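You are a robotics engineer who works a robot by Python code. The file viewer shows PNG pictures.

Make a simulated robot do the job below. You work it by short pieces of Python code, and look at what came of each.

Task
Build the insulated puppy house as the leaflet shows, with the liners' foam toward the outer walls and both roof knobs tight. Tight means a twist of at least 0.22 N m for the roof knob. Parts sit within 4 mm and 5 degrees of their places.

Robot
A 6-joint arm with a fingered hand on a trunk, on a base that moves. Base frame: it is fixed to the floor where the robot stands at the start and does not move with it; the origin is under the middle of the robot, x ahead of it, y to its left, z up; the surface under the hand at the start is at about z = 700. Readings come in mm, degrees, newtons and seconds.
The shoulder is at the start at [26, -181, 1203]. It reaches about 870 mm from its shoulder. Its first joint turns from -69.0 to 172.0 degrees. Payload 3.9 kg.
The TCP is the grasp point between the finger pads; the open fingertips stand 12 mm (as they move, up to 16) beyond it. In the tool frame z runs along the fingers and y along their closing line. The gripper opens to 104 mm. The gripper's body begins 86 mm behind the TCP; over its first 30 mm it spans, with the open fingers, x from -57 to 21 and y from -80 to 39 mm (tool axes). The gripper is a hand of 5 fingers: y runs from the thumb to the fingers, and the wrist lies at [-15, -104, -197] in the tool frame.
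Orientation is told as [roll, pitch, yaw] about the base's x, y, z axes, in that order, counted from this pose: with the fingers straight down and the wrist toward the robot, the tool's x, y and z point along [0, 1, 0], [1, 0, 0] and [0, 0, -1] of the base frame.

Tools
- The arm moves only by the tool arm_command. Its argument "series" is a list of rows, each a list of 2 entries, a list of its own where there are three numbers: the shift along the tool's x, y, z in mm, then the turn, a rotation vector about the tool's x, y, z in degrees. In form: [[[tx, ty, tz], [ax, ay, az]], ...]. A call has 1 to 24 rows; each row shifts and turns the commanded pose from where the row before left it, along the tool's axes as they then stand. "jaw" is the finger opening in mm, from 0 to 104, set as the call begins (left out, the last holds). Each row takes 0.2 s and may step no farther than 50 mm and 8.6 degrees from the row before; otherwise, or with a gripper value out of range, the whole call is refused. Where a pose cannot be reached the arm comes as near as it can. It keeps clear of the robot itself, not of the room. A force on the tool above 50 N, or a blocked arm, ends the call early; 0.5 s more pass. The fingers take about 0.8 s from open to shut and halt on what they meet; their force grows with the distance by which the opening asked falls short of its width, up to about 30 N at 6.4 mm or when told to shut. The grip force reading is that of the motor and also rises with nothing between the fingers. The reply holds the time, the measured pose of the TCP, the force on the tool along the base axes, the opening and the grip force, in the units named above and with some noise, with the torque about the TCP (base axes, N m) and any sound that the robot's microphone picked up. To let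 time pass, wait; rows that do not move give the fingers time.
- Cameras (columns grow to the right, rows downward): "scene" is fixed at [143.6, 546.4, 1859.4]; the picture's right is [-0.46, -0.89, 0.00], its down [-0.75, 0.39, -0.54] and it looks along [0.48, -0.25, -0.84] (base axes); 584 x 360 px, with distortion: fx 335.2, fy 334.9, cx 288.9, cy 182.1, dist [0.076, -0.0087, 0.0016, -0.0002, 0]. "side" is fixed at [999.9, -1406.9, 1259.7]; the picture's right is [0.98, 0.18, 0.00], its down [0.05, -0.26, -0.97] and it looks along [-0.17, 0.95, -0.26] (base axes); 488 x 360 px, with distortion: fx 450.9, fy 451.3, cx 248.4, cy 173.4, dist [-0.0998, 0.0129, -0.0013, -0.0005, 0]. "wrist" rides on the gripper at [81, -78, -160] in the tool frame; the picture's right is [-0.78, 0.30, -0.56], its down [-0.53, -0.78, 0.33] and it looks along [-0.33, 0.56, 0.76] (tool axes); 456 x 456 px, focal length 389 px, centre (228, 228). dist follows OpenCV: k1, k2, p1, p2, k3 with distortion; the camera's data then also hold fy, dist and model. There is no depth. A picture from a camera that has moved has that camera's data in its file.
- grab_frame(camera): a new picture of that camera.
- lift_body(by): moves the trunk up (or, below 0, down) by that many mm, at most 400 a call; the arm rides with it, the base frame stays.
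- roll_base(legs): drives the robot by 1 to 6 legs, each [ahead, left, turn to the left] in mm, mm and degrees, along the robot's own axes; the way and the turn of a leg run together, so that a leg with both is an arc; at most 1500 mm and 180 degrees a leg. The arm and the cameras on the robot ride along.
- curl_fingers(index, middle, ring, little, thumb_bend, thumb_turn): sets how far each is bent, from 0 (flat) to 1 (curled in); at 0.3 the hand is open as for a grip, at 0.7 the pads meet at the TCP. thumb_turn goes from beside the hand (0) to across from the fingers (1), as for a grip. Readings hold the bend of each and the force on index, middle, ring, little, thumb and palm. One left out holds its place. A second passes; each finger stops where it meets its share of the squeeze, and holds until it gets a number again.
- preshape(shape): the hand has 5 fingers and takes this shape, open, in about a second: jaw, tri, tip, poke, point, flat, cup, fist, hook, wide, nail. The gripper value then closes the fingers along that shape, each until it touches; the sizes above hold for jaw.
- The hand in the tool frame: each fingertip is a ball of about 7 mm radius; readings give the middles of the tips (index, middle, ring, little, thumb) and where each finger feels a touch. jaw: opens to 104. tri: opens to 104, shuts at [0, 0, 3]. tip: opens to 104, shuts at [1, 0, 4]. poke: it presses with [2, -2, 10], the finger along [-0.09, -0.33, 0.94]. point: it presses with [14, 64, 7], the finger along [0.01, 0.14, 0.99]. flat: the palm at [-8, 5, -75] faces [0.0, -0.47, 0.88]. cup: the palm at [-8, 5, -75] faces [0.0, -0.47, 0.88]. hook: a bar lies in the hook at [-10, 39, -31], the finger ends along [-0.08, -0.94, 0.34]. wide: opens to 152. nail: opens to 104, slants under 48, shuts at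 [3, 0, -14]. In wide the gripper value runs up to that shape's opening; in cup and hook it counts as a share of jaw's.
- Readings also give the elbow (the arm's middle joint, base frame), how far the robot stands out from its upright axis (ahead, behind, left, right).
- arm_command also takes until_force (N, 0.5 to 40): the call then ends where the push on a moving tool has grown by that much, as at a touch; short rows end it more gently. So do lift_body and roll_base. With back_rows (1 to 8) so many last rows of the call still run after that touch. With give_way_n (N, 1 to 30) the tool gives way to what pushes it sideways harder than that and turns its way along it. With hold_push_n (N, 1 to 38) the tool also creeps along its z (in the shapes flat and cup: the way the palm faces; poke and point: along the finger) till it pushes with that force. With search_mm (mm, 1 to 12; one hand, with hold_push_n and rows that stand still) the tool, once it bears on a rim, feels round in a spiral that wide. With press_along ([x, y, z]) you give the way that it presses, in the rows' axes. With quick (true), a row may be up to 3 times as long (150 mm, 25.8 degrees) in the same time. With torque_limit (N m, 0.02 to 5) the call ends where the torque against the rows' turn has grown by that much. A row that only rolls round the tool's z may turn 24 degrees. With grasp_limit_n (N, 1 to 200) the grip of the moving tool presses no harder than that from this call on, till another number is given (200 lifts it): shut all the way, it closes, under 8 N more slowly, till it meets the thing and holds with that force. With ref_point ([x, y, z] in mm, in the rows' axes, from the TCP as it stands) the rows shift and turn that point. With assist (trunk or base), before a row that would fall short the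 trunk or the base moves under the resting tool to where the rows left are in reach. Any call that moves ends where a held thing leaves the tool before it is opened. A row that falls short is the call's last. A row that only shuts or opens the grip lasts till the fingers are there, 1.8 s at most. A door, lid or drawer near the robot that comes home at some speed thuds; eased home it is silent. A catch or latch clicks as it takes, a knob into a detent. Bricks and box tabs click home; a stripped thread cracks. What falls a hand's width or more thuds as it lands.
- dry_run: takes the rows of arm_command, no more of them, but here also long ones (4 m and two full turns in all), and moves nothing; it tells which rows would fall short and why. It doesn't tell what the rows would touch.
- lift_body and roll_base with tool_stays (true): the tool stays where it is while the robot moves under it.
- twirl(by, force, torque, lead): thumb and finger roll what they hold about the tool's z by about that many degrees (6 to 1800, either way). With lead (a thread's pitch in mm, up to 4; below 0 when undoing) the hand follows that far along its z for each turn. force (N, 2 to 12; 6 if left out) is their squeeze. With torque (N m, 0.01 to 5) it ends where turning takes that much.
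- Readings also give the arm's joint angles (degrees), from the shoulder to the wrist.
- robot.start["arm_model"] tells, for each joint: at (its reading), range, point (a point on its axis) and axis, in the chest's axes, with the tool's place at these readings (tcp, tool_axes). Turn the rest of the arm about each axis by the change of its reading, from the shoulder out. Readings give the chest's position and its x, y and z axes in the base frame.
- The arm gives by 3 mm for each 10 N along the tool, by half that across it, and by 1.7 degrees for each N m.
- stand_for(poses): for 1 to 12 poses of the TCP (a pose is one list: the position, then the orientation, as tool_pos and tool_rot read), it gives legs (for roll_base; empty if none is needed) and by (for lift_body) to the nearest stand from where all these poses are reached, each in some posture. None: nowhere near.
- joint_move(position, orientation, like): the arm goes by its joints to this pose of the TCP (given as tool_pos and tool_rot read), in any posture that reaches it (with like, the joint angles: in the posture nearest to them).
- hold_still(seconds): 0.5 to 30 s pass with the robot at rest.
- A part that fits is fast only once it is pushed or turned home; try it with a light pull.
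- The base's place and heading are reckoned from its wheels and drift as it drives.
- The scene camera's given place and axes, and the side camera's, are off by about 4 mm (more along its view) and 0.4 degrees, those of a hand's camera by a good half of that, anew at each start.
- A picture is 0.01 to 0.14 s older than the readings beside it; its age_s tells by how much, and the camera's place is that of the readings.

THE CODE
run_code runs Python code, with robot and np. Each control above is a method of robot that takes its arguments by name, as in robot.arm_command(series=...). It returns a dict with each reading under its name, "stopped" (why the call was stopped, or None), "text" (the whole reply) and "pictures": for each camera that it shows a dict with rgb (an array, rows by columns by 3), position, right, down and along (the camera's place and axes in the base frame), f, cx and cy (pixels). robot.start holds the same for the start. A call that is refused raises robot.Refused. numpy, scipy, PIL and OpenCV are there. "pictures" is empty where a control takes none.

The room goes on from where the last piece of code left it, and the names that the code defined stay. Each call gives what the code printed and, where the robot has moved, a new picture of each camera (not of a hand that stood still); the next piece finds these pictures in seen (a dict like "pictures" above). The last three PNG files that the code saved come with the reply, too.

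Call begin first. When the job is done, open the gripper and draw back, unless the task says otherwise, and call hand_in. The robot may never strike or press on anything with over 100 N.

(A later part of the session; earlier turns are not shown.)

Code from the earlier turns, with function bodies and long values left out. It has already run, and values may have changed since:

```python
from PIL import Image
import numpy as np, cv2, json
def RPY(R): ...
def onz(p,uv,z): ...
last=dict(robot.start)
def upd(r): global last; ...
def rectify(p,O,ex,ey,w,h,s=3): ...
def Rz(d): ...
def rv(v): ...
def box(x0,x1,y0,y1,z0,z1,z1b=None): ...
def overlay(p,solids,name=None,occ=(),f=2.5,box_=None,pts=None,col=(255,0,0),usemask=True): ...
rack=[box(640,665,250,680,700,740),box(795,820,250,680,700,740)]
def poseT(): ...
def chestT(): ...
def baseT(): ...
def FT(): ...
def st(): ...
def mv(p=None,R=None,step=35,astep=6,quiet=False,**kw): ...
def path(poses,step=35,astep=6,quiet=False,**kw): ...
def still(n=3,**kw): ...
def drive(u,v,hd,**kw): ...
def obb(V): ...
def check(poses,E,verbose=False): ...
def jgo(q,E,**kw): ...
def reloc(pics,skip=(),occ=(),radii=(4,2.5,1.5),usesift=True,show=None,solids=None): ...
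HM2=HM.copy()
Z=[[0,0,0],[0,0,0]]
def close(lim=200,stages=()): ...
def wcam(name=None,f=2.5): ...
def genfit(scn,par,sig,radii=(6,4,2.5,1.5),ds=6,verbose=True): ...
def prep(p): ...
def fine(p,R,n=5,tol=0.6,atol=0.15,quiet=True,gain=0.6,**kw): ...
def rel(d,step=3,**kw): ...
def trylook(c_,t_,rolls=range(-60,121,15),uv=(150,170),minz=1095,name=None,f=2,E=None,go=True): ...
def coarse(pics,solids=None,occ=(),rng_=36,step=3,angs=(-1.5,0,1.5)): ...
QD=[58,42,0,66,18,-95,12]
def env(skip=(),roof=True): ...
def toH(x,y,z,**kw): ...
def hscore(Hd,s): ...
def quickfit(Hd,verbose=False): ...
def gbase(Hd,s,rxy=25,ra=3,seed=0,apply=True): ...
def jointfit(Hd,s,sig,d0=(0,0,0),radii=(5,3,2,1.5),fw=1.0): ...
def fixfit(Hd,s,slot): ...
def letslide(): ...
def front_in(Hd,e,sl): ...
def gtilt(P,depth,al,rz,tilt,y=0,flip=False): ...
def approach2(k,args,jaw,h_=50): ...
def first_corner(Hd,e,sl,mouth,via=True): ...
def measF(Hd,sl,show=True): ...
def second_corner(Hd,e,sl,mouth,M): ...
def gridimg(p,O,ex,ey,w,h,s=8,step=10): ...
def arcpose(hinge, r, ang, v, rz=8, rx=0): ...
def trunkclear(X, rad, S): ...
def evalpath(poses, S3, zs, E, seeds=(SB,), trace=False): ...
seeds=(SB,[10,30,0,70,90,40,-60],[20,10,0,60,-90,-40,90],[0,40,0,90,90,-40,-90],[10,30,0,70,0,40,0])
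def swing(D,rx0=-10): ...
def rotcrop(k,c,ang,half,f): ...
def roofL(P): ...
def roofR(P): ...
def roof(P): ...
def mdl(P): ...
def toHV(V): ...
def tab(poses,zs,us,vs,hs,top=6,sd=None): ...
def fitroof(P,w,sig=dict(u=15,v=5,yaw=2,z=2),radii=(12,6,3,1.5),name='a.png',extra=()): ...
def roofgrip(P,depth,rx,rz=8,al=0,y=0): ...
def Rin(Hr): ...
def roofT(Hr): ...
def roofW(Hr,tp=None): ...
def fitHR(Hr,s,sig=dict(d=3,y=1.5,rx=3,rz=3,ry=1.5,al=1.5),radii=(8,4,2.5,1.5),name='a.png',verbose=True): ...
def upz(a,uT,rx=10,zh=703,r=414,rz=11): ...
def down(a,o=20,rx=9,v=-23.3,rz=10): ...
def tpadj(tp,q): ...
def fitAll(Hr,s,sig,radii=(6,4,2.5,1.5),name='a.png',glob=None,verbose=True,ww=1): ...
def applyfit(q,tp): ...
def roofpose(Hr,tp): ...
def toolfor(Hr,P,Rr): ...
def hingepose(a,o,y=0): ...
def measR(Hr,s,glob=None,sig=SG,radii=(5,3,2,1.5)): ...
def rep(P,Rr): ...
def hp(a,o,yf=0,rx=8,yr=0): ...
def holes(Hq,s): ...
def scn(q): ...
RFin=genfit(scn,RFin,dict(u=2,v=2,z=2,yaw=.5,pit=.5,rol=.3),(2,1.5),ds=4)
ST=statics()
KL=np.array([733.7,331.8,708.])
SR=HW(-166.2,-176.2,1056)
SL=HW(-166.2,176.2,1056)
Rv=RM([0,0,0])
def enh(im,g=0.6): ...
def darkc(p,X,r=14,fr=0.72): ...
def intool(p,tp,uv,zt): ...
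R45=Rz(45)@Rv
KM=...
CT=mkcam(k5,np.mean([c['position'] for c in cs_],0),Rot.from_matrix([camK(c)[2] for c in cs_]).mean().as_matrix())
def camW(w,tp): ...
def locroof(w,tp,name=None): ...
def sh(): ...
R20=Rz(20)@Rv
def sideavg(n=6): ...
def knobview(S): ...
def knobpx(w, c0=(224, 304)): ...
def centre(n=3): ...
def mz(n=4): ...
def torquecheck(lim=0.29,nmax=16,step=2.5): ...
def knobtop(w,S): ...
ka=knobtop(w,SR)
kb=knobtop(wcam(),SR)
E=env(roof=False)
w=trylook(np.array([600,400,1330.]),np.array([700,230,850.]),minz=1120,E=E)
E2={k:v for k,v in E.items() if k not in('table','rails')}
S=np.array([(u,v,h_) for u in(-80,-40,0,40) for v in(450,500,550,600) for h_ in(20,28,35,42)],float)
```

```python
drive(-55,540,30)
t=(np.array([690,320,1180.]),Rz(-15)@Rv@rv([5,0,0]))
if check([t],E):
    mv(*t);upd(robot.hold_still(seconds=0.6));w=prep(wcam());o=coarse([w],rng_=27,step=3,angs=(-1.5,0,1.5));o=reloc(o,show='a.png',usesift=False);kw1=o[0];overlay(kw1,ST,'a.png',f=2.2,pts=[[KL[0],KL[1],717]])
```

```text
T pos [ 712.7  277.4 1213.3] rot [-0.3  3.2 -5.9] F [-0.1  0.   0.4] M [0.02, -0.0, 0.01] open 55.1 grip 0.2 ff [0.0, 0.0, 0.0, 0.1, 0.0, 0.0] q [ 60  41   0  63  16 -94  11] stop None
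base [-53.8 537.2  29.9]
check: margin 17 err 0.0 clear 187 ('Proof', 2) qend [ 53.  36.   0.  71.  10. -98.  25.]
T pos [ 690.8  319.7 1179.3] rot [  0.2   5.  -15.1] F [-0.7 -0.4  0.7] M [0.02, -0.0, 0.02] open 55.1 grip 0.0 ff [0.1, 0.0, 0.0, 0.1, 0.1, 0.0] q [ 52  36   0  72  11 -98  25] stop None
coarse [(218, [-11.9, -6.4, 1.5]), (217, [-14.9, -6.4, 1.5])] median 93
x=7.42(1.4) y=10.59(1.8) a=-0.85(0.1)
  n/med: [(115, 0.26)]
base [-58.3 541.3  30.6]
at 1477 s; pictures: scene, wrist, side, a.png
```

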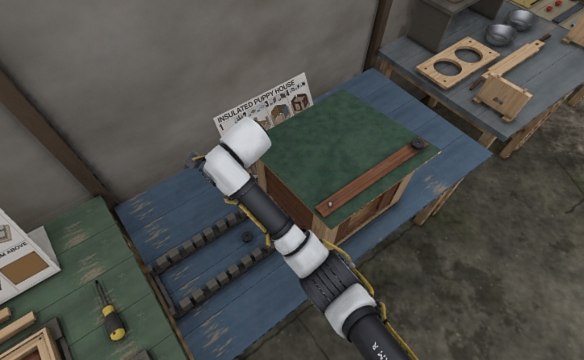

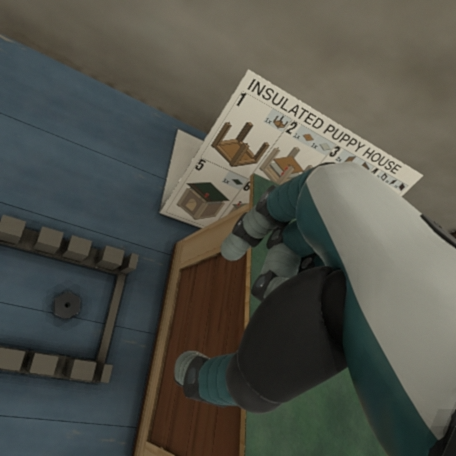

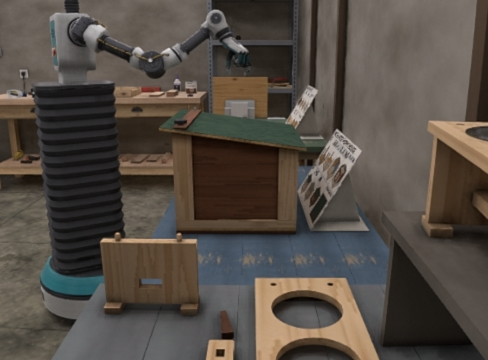

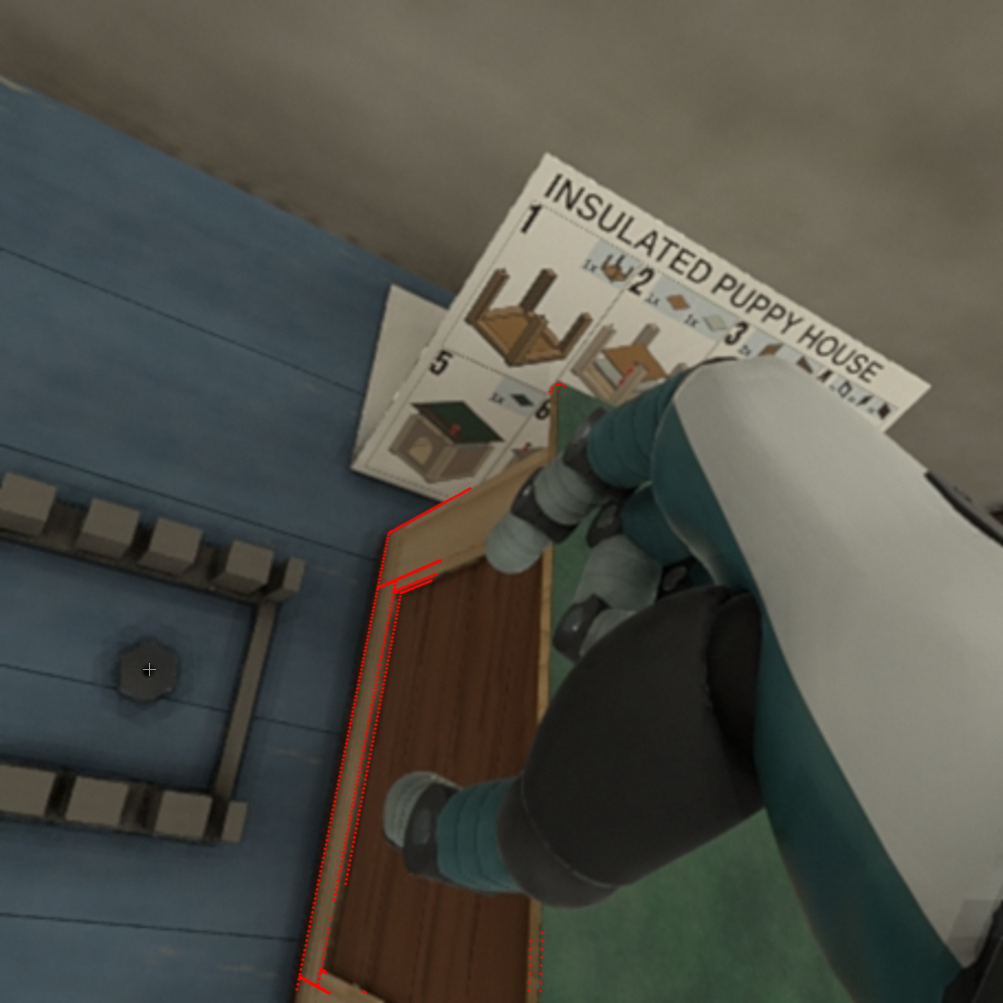

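```python
ps=[(np.array([KL[0],KL[1],1160.]),Rv),(np.array([KL[0],KL[1],935.]),Rv),(np.array([KL[0],KL[1],715.]),Rv)]
r_=evalpath([poseT()]+ps,[baseT()],[1351,1351,1125,1125],E,seeds=[last['joint angles']]);print(r_)
if r_[1][0]>8 and r_[2][0]>30:
    mv(*ps[0],quiet=True);upd(robot.lift_body(by=-222));st();print(chestT()[0])
    mv([KL[0],KL[1],790.],Rv,quiet=True,jaw=54);upd(robot.hold_still(seconds=0.6));k2=prep(wcam());tp=poseT();k2=camW(k2,tp)
    c2=darkc(k2,[KL[0],KL[1],717],r=12);K=onz(k2,c2,717.5);print(c2,K,tp[0])
    u,v=c2;Image.fromarray(enh(overlay(k2,[],f=5,box_=(int(u)-80,int(v)-80,int(u)+80,int(v)+80),pts=[K]))).save('a.png')
    Image.fromarray(enh(gridimg(k2,[K[0]+35,K[1]+35,717],[0,-1,0],[-1,0,0],70,70,s=8))).save('b.png')
```

```text
(array([15.8]), array([15.8]), array([48.]))
T pos [731.9 330.5 939.9] rot [ 0.1  0.1 -0. ] F [ 0.   1.3 -0.2] M [-0.02, -0.04, 0.0] open 55.1 grip 0.1 ff [0.0, 0.1, 0.1, 0.0, 0.0, 0.0] q [ 54  42   0  74  24 -88  14] stop None
[ -45.7  543.2 1126.9]
[158.3 324.4] [733.3 333.5 717.5] [734.9 332.7 787.5]
at 1484 s; pictures: scene, wrist, side, a.png, b.png
```

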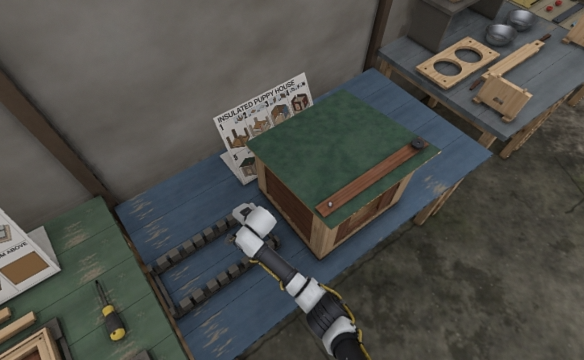

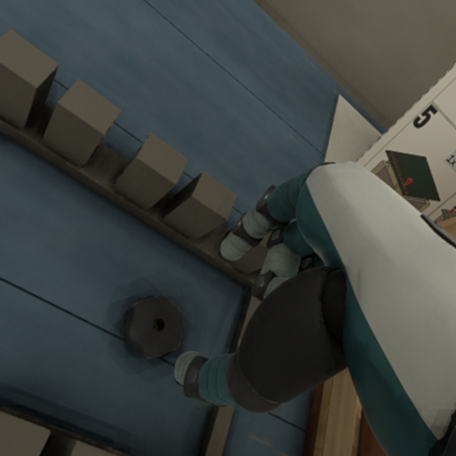

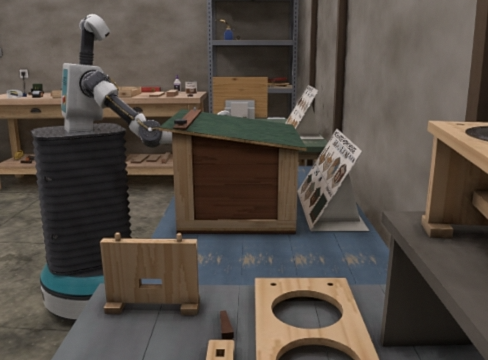

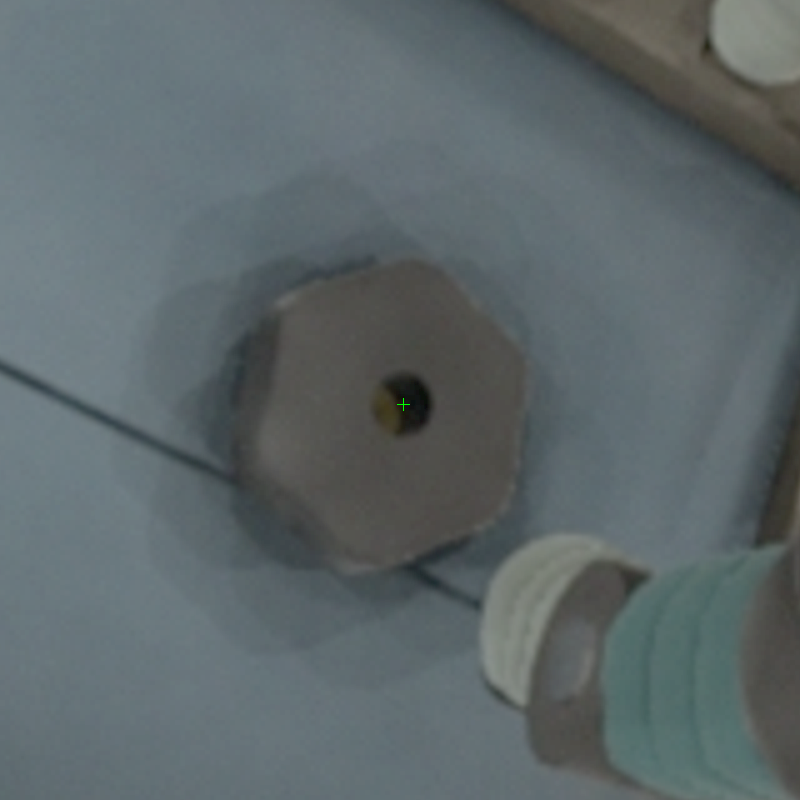

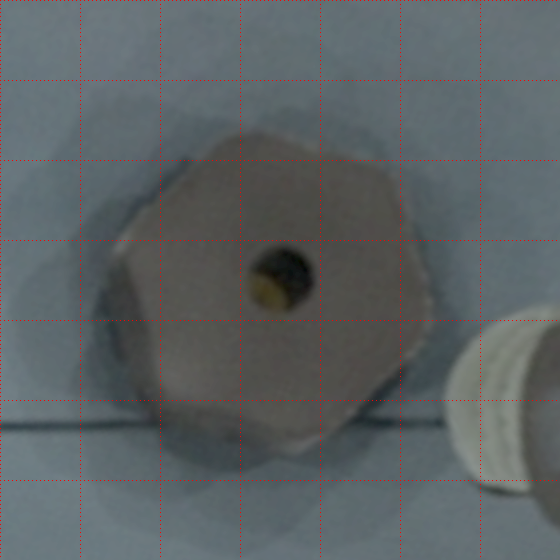

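```python
t=np.array([K[0]-0.1,K[1]+1.4,735.])
if mv(t,Rv,step=8,until_force=2.5,quiet=True):
    mv([t[0],t[1],708],Rv,step=1.5,until_force=1.5);zt=poseT()[0][2]
    if 708.5<zt<715:
        t[2]=zt+5.3;fine(t,Rv,n=3,tol=0.6,atol=.3);st();w=centre()
```

```text
T pos [733.4 333.2 711.5] rot [0.1 0.3 0.1] F [-0.8 -0.1  1.1] M [0.02, -0.06, -0.03] open 54.3 grip 0.2 ff [1.2, 0.1, 0.0, 0.1, 0.0, 0.1] q [ 40  35   0  55  20 -57  14] stop stopped in row 19: the force on the tool changed by as much as was asked; the commanded pose now lies on the row's line, as far along as the tool got
   | touch: [[1.8, 36.5, 12.3], -, -, -, -]
   | stopped in row 19: the force on the tool changed by as much as was asked; the commanded pose now lies on the row's line, as far along as the tool got
T pos [732.5 334.8 717.1] rot [ 0.1  0.  -0.2] F [ 0.1 -0.3  0.4] M [-0.01, -0.01, -0.01] open 55.1 grip 0.0 ff [0.0, 0.0, 0.0, 0.1, 0.1, 0.0] q [ 40  35   0  57  20 -58  15] stop None
   | mean force: [-0.35, -0.01, -0.13]
px [224.  302.5] err [-0.2  0.7  0. ] [732.5 334.8 717.1]
px [224.5 304. ] err [-0.7  0.2  0. ] [732.9 336.2 716.6]
px [223. 304.] err [ 0.1 -0.3  0. ] [733.9 335.4 716.8]
at 1495 s; pictures: scene, wrist, side, a.png
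```

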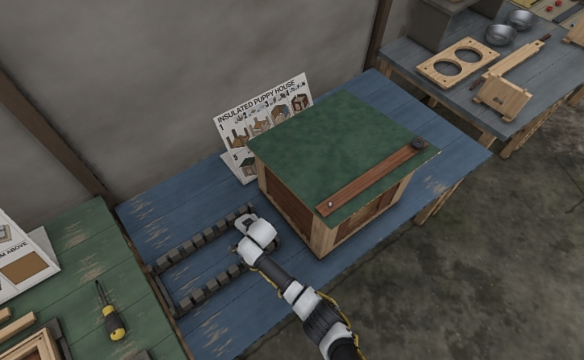

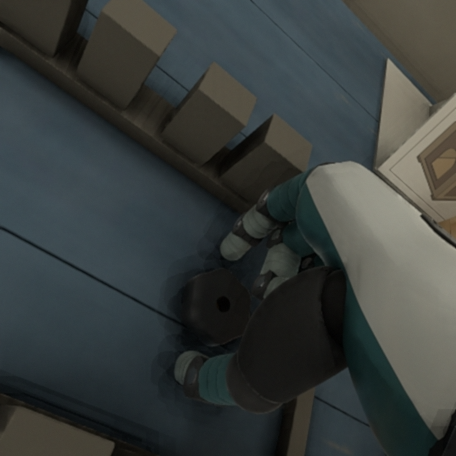

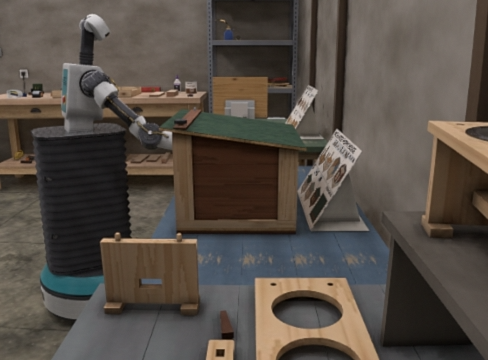

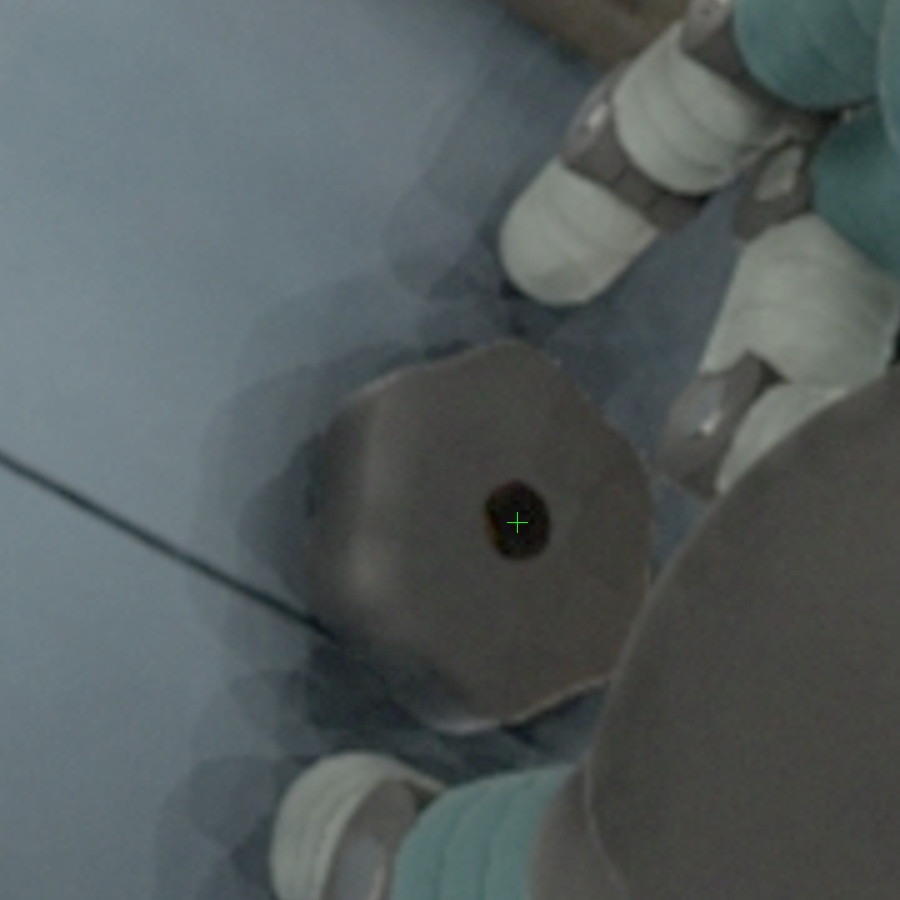

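```python
upd(robot.arm_command(series=[Z]*2,jaw=46));close(7);upd(robot.arm_command(series=[Z]*3,jaw=0,grasp_limit_n=12))
rel([0,0,50],step=6);w=prep(wcam());print(knobpx(w));st();Image.fromarray(enh(overlay(w,[],f=5,box_=(120,200,300,380)))).save('a.png')
```

```text
T pos [733.9 335.4 716.8] rot [ 0.1  0.1 -0.2] F [-0.4 -0.1  0.2] M [0.01, 0.01, 0.0] open 34.1 grip 7.4 ff [6.2, 0.1, 0.0, 0.0, 6.1, 0.1] q [ 40  35   0  56  20 -58  14] stop None
   | mean force: [-0.1, 0.02, 0.09]
   | touch: [[0.6, 19.4, 4.3], -, -, -, [-0.3, -18.0, 3.1]]
[[0.1, 24.1, 3.4], [-8.4, -3.0, -54.9], [-25.2, -7.3, -62.1], [-35.2, -7.4, -68.4], [-0.8, -24.8, 2.7]]
H [ 36.  358.2 766.6] rot [ 0.1  0.1 -0.2] F [-0.1  0.  -0.2] M [0.02, 0.02, -0.01] op 31.9 ff [10.9, 0.0, 0.0, 0.1, 11.0, 0.0] 
[222.5 301.5]
T pos [732.1 334.6 766.6] rot [ 0.1  0.1 -0.2] F [ 1.  -0.   0.4] M [0.02, 0.02, -0.01] open 31.9 grip 11.6 ff [10.9, 0.0, 0.0, 0.1, 11.0, 0.0] q [ 40  37   0  64  22 -66  16] stop None
   | mean force: [-0.14, 0.02, -0.21]
   | touch: [[-0.6, 18.8, 4.4], -, -, -, [-0.8, -18.1, 3.1]]
at 1501 s; pictures: scene, wrist, side, a.png
```

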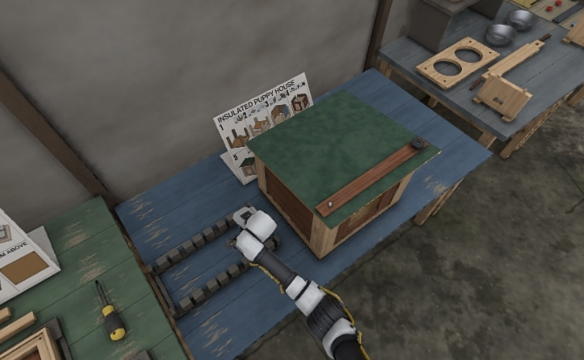

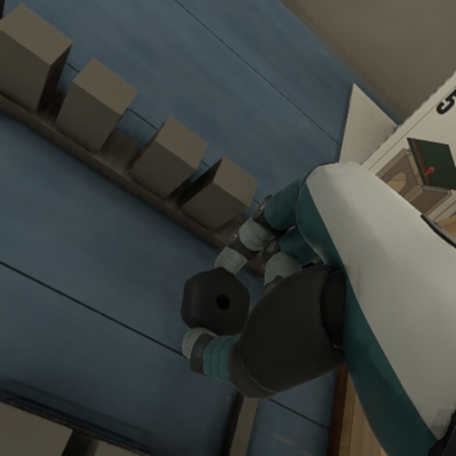

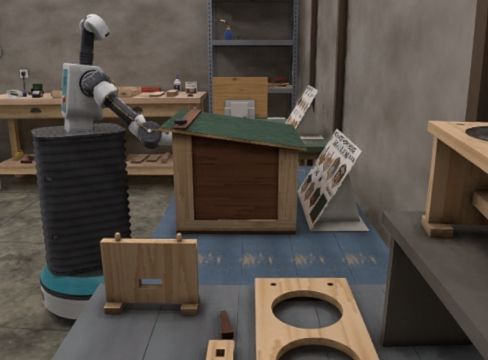

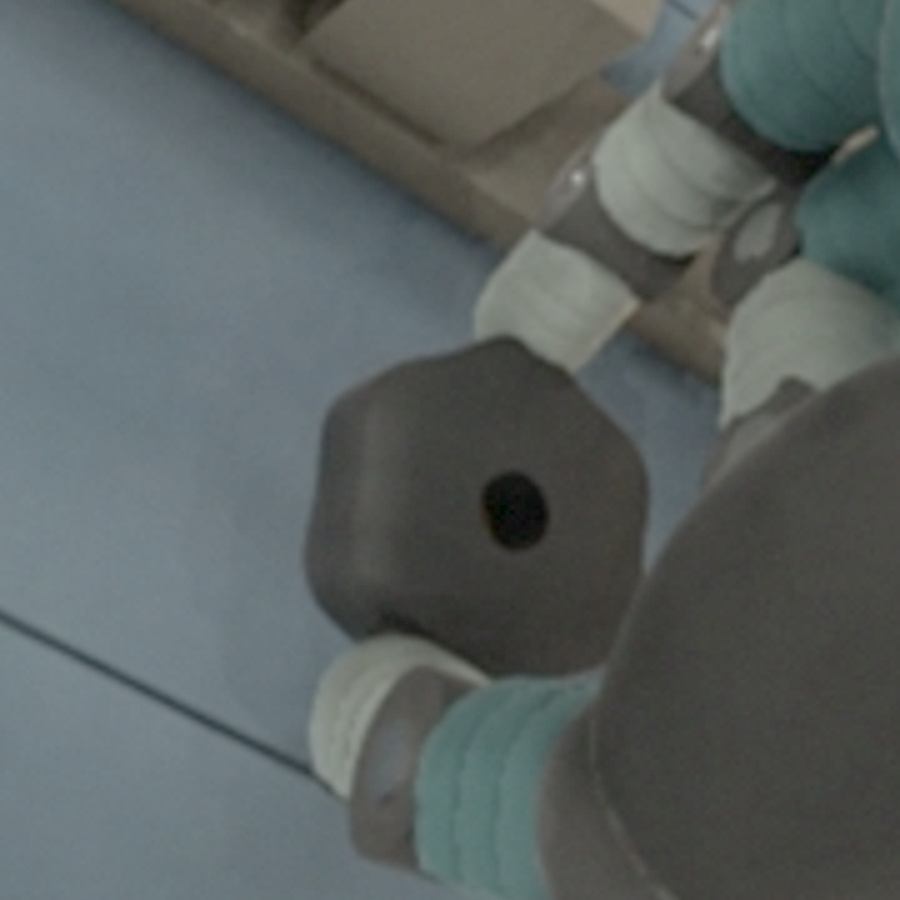

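```python
if mv([KL[0],KL[1],935.],Rv,quiet=True):
    upd(robot.lift_body(by=float(1350-chestT()[0][2])));st();print(chestT()[0])
    if jgo(QD,E):
        drive(-215,290,30.5)
        t=(np.array([SL[0]-10,SL[1]-10,1165.]),Rz(10)@Rv)
        if check([t],E):
            mv(*t,quiet=True);upd(robot.hold_still(seconds=0.6));w=prep(wcam());w['mask']=KM
            o=coarse([w],rng_=24,step=3,angs=(0,));o=reloc(o,show='a.png',usesift=False);overlay(o[0],ST,'a.png',f=2.2,pts=[SL]);st()
```

```text
T pos [ 735.3  332.9 1153.4] rot [ 0.3 -0.3 -0.1] F [-0.3  0.7  0. ] M [0.0, 0.01, -0.02] open 31.5 grip 12.0 ff [11.0, 0.1, 0.1, 0.0, 10.9, 0.1] q [ 54  37   0  62  17 -83  10] stop None
   | touch: [[-0.3, 19.1, 3.9], -, -, -, [1.3, -19.4, 2.5]]
   | out of reach, approached as far as the arm can: row 1
[ -74.   524.7 1347.7]
check: margin 20 err 0.0 clear 196 ('Proof', 4) qend [ 58.  42.   0.  66.  18. -95.  12.]
T pos [ 702.   287.7 1216.9] rot [-0.4  3.  -5. ] F [-1.4 -0.5 -0.3] M [-0.02, -0.03, 0.0] open 31.5 grip 11.5 ff [11.0, 0.0, 0.0, 0.0, 11.0, 0.0] q [ 58  42   0  66  18 -95  12] stop None
   | touch: [[-0.3, 18.9, 4.0], -, -, -, [-0.3, -18.1, 3.1]]
T pos [ 540.3   29.9 1217.5] rot [-0.5  3.1 -5.6] F [ 1.3 -1.  -1. ] M [-0.04, -0.01, -0.03] open 31.5 grip 11.6 ff [11.1, 0.0, 0.0, 0.1, 10.9, 0.0] q [ 57  43   0  68  19 -96  12] stop None
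   | touch: [[-0.1, 19.3, 3.2], -, -, -, [-0.1, -18.2, 3.0]]
base [-220.4  296.2   29.9]
check: margin 19 err 0.0 clear 140 ('stud1', 14) qend [ 45.  36.   0.  83.  24. -94.  11.]
coarse [(608, [0.0, 0.0, 0.0]), (570, [0.0, 3.0, 0.0])] median 156
x=-0.15(0.5) y=-4.47(1.1) a=0.31(0.1)
  n/med: [(258, 0.37)]
base [-220.5  291.8   30.2]
T pos [ 521.3  143.3 1163.9] rot [ 0.  -0.1 10.1] F [-0.1  0.1 -0.3] M [0.03, 0.03, 0.02] open 31.5 grip 11.9 ff [10.9, 0.1, 0.0, 0.0, 10.9, 0.0] q [ 45  36   0  84  24 -93  12] stop None
   | mean force: [0.08, -0.13, -0.37]
   | touch: [[0.7, 19.1, 3.5], -, -, -, [0.5, -18.4, 2.6]]
at 1513 s; pictures: scene, wrist, side, a.png
```

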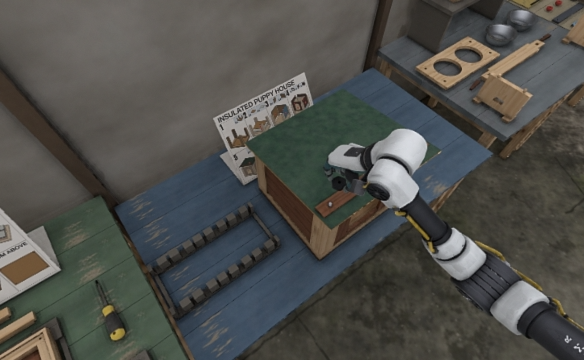

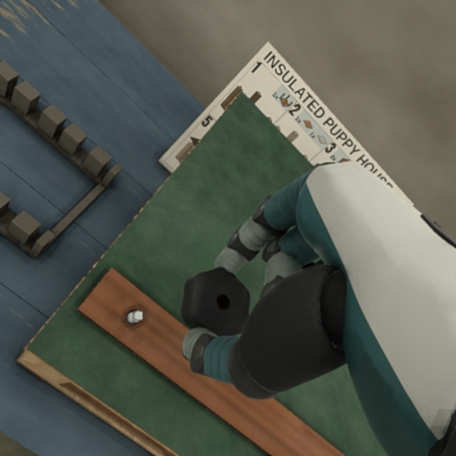

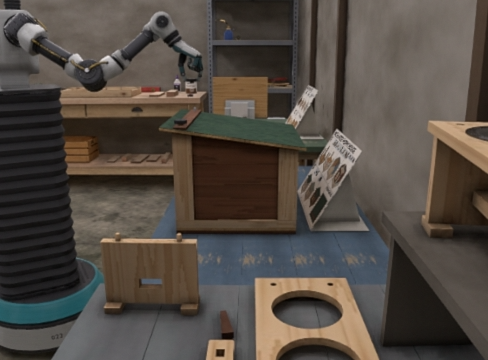

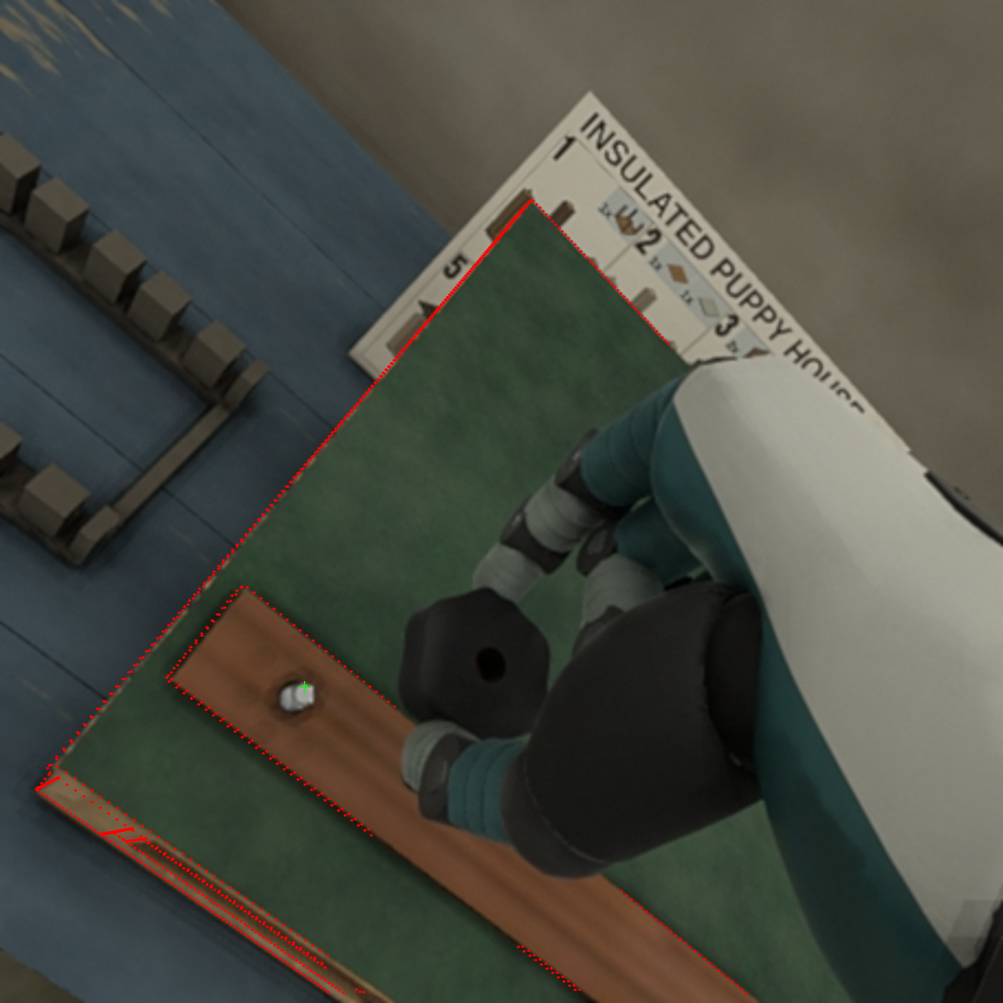

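```python
def locroof(w,tp,S,name=None):
    pw=camW(w,tp);V0=roof(RFin)[:2]
    def scn(q): return [(pw,[(V-S)@Rz(q['a']).T+S+[q['x'],q['y'],q['z']] for V in V0],[],1)]
    q=genfit(scn,dict(x=0,y=0,z=0,a=0),dict(x=3,y=3,z=0.5,a=.3),(8,4,2,1.5),ds=2)
    if name: overlay(pw,scn(q)[0][1],name,f=2)
    return np.array([q['x'],q['y'],q['z']]),pw
shots=[]
for yaw in (0,45):
    t=(np.array([SL[0],SL[1],1112.]),Rz(yaw)@Rv)
    if not check([t],E): break
    mv(*t,quiet=True);upd(robot.hold_still(seconds=0.7));w=prep(wcam());shots.append((w,poseT()));print(poseT()[0])
cs=[]
for w,tp in shots: cs.append(overlay(w,[],f=12,box_=(140,295,190,345)))
Image.fromarray(np.hstack(cs)).save('a.png');ds_=[locroof(w,tp,SL,'b.png') for w,tp in shots]
```

```text
check: margin 22 err 0.0 clear 87 ('stud1', 14) qend [ 42.  31.   0.  79.  13. -88.  20.]
[ 527.9  151.  1113.4]
check: margin 27 err 0.0 clear 86 ('stud1', 14) qend [ 48.  39.   0.  69.  47. -87. -26.]
[ 532.3  152.4 1109.1]
x=0.07(0.1) y=-1.57(0.0) z=-0.48(0.1) a=0.02(0.0)
  n/med: [(728, 0.24)]
x=-0.52(0.1) y=-1.43(0.1) z=-0.56(0.3) a=0.18(0.1)
  n/med: [(190, 0.13)]
at 1517 s; pictures: scene, wrist, side, a.png, b.png
```

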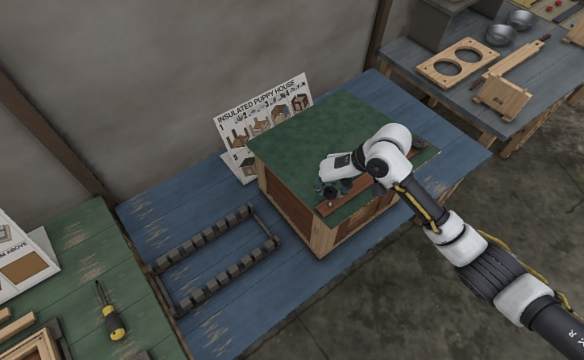

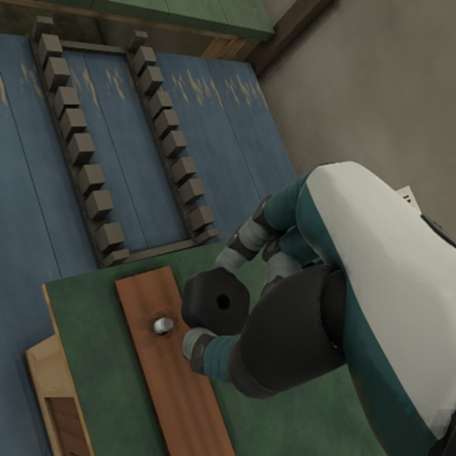

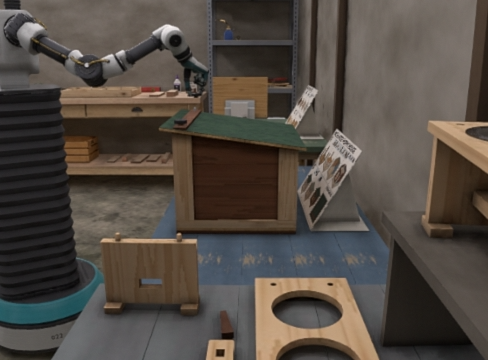

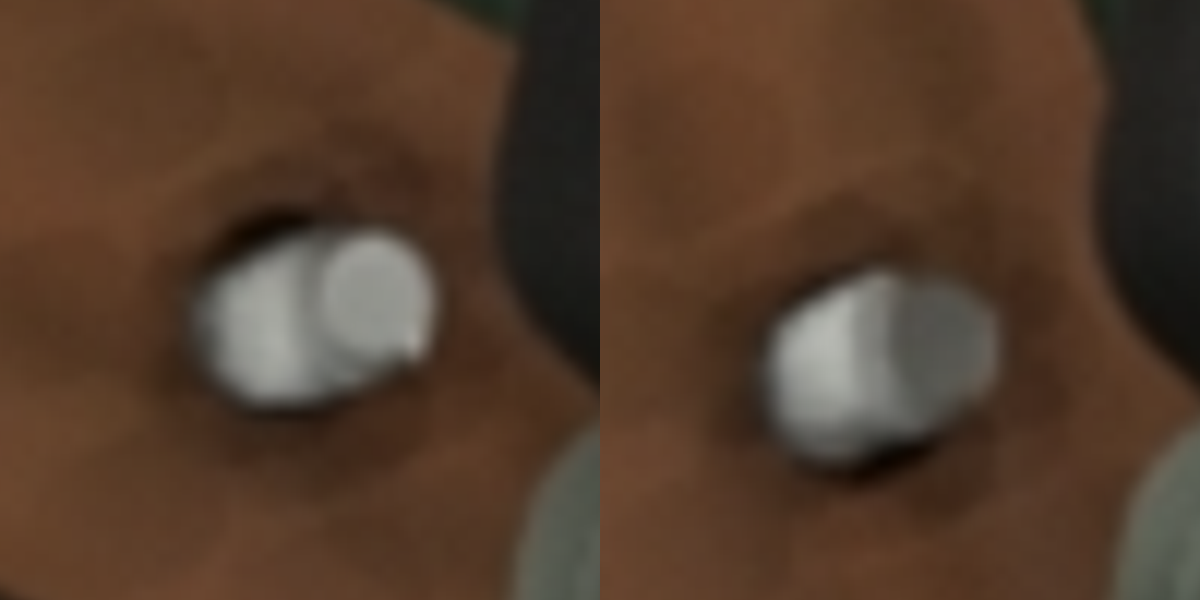

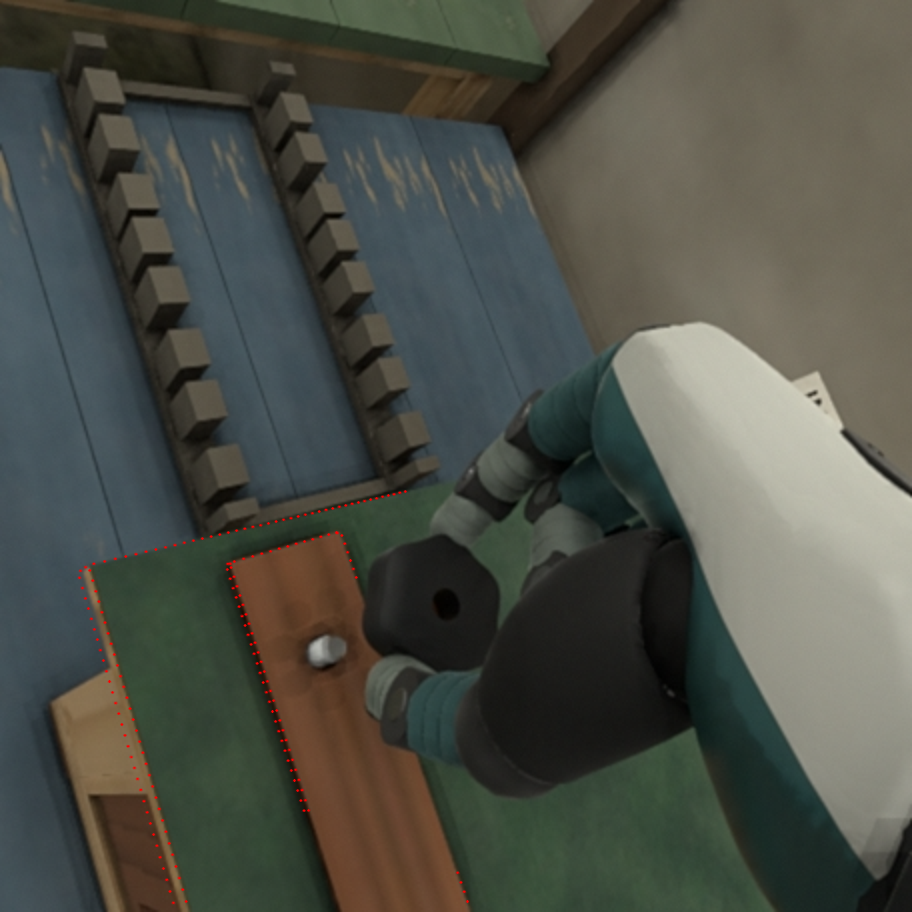

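```python
px=[(140+378/12-.5,295+295/12-.5),(140+(945-600)/12-.5,295+343/12-.5)]
Ss=[]
for (d,pw),uv in zip(ds_,px):
    S_=onz(pw,uv,1057+d[2]);Ss.append(S_-d);print('stud',S_,'rel roof',S_-d)
hole=onz(CT,knobpx(shots[1][0]),-0.6);print('hole',hole)
upd(robot.arm_command(series=[Z]*2,jaw=0,grasp_limit_n=20))
t=Ss[1]+ds_[1][0]-R45@np.r_[hole[:2],0];t[2]=1080;mv(t,R45,step=8,quiet=True);still(3)
def holeerr():
    w=prep(wcam());tp=poseT();d2,pw=locroof(w,tp,SL,'a.png');ck=knobpx(w);hole=onz(CT,ck,-0.6)
    Hb=tp[0]+tp[1]@np.r_[hole[:2],16.8];print(ck,'hole bottom',Hb,'stud',Ss[0]+d2,Ss[1]+d2);return (Ss[0]*.35+Ss[1]*.65+d2-Hb)
e=holeerr();print(e)
```

```text
stud [ 528.5  150.4 1056.5] rel roof [ 528.4  152.  1057. ]
stud [ 528.1  150.8 1056.4] rel roof [ 528.7  152.2 1057. ]
hole [-0.8  0.9 -0.6]
T pos [ 525.5  149.6 1082.6] rot [-0.2 -0.3 45. ] F [-0.3 -0.7 -0.2] M [-0.0, -0.01, 0.02] open 30.5 grip 20.2 ff [19.8, 0.1, 0.0, 0.0, 19.7, 0.0] q [ 43  40   0  71  48 -83 -25] stop None
   | mean force: [-0.3, 0.15, -0.44]
   | touch: [[-1.5, 19.9, 4.5], -, -, -, [-0.5, -18.0, 2.9]]
x=-1.15(0.1) y=-2.27(0.1) z=0.23(0.3) a=0.20(0.1)
  n/med: [(168, 0.17)]
[224.5 301.5] hole bottom [ 528.   149.3 1065.8] stud [ 527.3  149.7 1057.2] [ 527.5  149.9 1057.2]
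[-0.6  0.6 -8.6]
at 1520 s; pictures: scene, wrist, side, a.png
```

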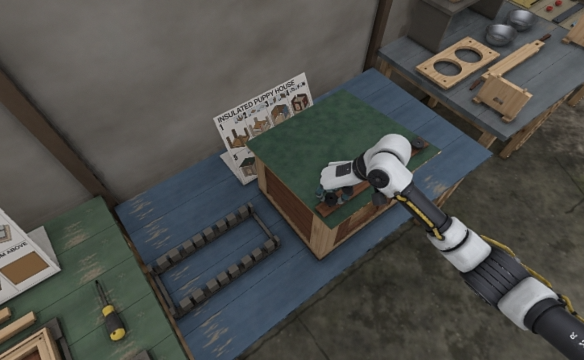

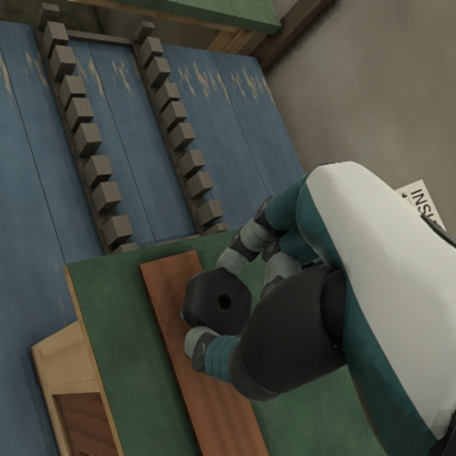

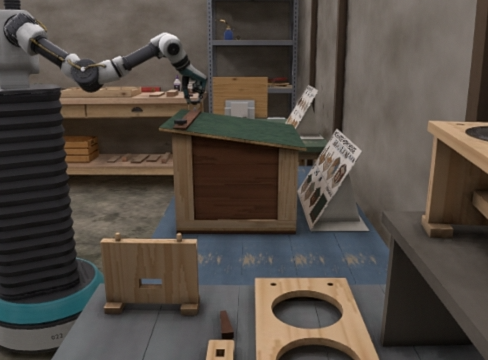

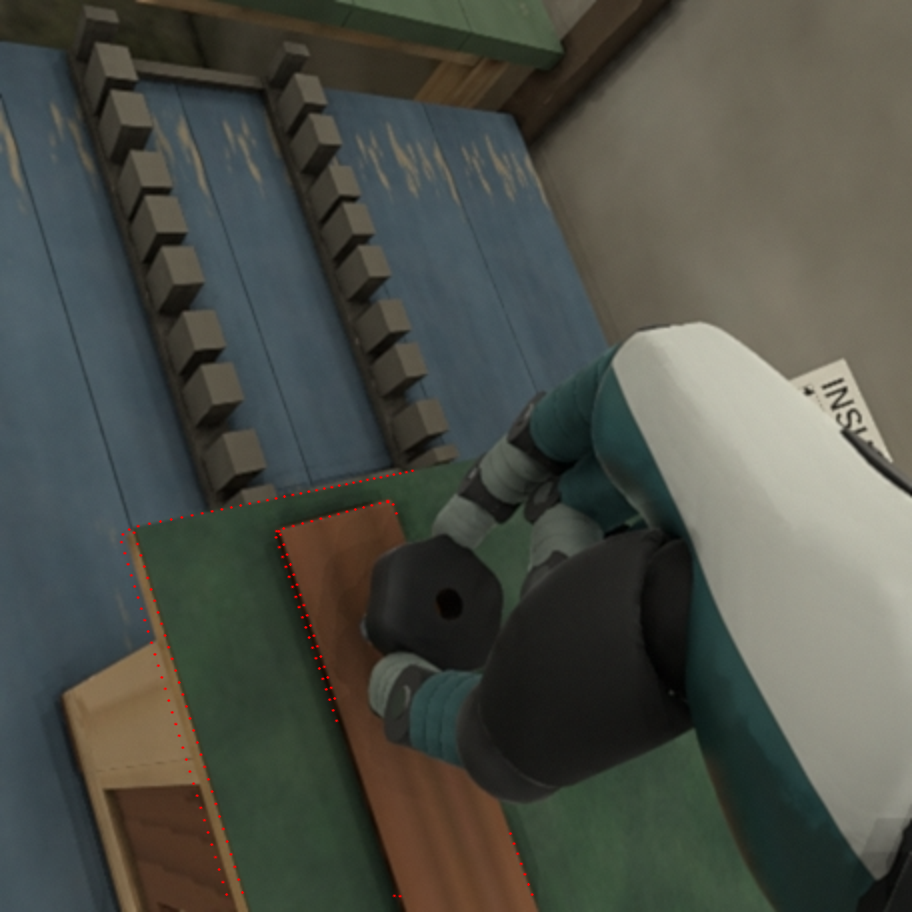

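```python
rel([-0.6,0.6,-5.5],step=1.5,until_force=2.5);e=holeerr();print(e)
if np.linalg.norm(e[:2])<1.5:
    p,R=poseT();path([(p+[e[0]*.8,e[1]*.8,-1.5],R),(p+[e[0]*.8,e[1]*.8,-15],R)],step=0.8,until_force=2.5)
    w=prep(wcam());Image.fromarray(enh(overlay(w,[],f=5,box_=(120,200,300,380)))).save('a.png')
```

```text
H [-171.3  174.9 1074.9] rot [-0.1 -0.2 45.1] F [ 0.3  0.3 -0.2] M [-0.01, -0.03, 0.0] op 30.5 ff [19.8, 0.0, 0.1, 0.0, 19.7, 0.0] 
x=-1.59(0.1) y=-1.76(0.1) z=-0.46(0.3) a=0.19(0.1)
  n/med: [(164, 0.19)]
[224.5 301.5] hole bottom [ 527.8  150.3 1058.1] stud [ 526.8  150.2 1056.5] [ 527.1  150.4 1056.5]
[-0.9  0.1 -1.6]
T pos [ 525.4  151.2 1064.6] rot [-0.1 -0.3 45. ] F [ 0.6  0.3 -0.8] M [0.03, -0.03, -0.04] open 30.3 grip 19.7 ff [19.8, 0.0, 0.0, 0.0, 19.0, 0.0] q [ 41  39   0  71  48 -81 -26] stop stopped in row 16: the force on the tool changed by as much as was asked; the commanded pose now lies on the row's line, as far along as the tool got
   | touch: [[-0.8, 20.9, 3.8], -, -, -, [-2.1, -18.0, 3.0]]
   | stopped in row 16: the force on the tool changed by as much as was asked; the commanded pose now lies on the row's line, as far along as the tool got
at 1525 s; pictures: scene, wrist, side, a.png
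```

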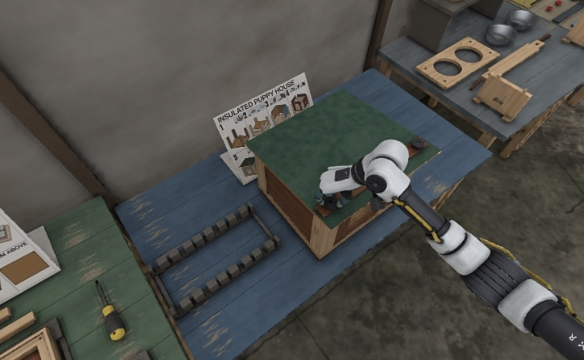

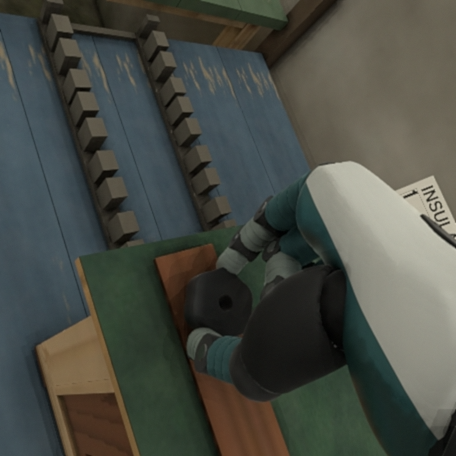

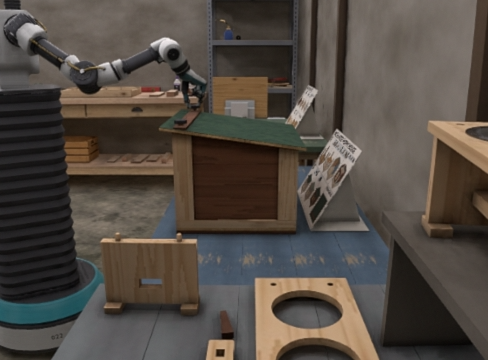

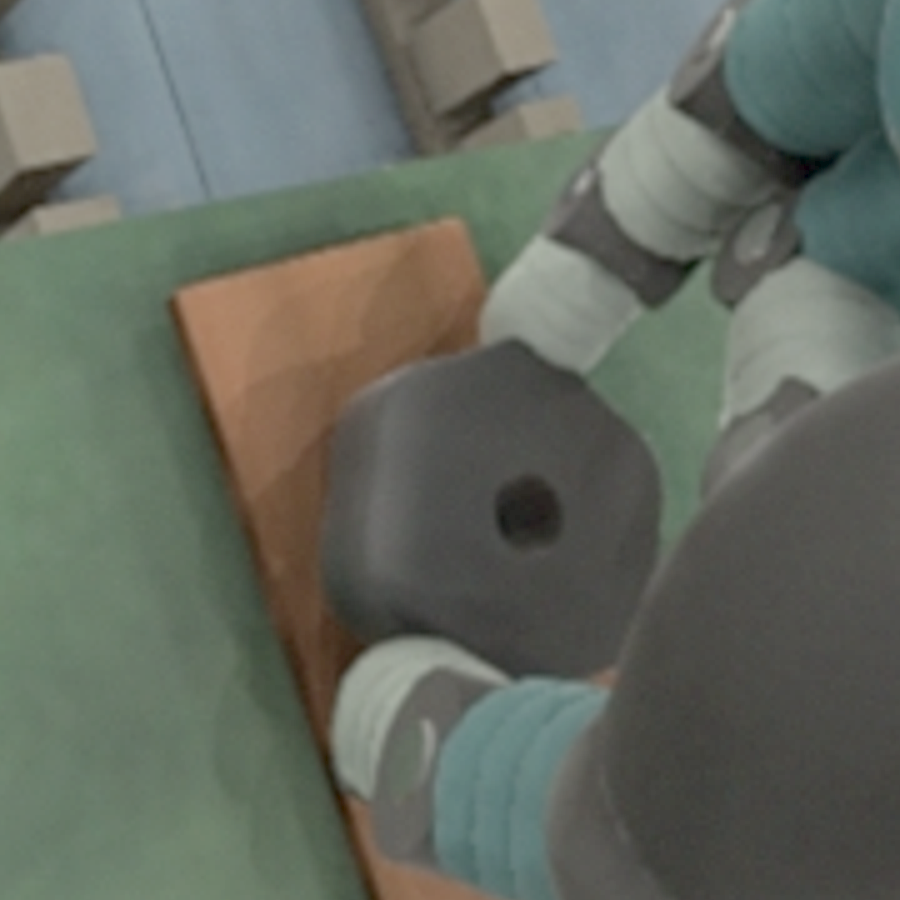

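```python
r=upd(robot.arm_command(series=[Z]*6,hold_push_n=4,give_way_n=1.5));sh()
r=upd(robot.arm_command(series=[[[0,0,0],[0,0,5]]]*14+[Z]*2,hold_push_n=4,give_way_n=2,torque_limit=0.15,ref_point=[-1.2,0.8,0]));sh()
if not r['stopped']:
    upd(robot.arm_command(series=[Z]*3,jaw=54));st()
    p,R=poseT();mv(p+[0,0,0.3],R20,astep=6,quiet=True);still(2);w=centre();st()
```

```text
T pos [ 524.9  151.2 1064.4] rot [ 0.  -0.4 45.1] F [-1.2 -0.7  4.3] M [-0.03, 0.01, 0.02] open 30.4 grip 19.7 ff [19.4, 0.1, 0.0, 0.1, 21.2, 0.0] q [ 41  39   0  70  48 -81 -26] stop None
   | mean force: [-0.89, -0.68, 3.17]
   | touch: [[-1.2, 18.6, 4.0], -, -, -, [-0.4, -18.1, 3.5]]
    ["joints allow a turn about the tool's z of: [130.0, -30.0]"]
T pos [ 529.3  153.1 1064.2] rot [  0.5  -0.4 -24.7] F [3.6 1.4 3.1] M [-0.01, -0.07, 0.05] open 30.2 grip 20.2 ff [22.7, 0.0, 0.0, 0.0, 19.5, 0.0] q [ 41  24   0  73  -7 -87  42] stop None
   | mean force: [3.53, 0.32, 4.11]
   | touch: [[-1.0, 20.2, 3.8], -, -, -, [-1.6, -18.1, 3.4]]
    ["joints allow a turn about the tool's z of: [50.0, -90.0]"]
T pos [ 529.4  153.5 1064.5] rot [  0.5  -0.3 -24.5] F [0.3 0.1 0.3] M [-0.01, 0.0, 0.03] open 54.1 grip 0.1 ff [0.0, 0.0, 0.0, 0.1, 0.0, 0.0] q [ 41  23   0  72  -7 -87  42] stop None
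   | mean force: [0.54, -0.17, 0.04]
T pos [ 527.   152.2 1060.8] rot [-0.3  0.4 19.8] F [-0.  -0.2 -0.3] M [-0.0, -0.03, 0.02] open 54.1 grip 0.0 ff [0.0, 0.0, 0.0, 0.0, 0.0, 0.0] q [ 37  35   0  77  29 -79   2] stop None
   | mean force: [0.05, 0.34, 0.09]
px [226.5 302.5] err [-1.5  1.5  0. ] [ 527.   152.2 1060.8]
px [224. 304.] err [-0.5  0.   0. ] [ 529.5  151.  1060.9]
T pos [ 529.5  151.  1060.9] rot [-0.3  0.4 19.8] F [-0.3 -1.  -0.3] M [0.03, 0.02, 0.01] open 54.1 grip 0.0 ff [0.0, 0.0, 0.0, 0.0, 0.0, 0.1] q [ 37  35   0  77  29 -79   2] stop None
   | mean force: [0.32, 0.04, -0.1]
at 1535 s; pictures: scene, wrist, side, a.png
```

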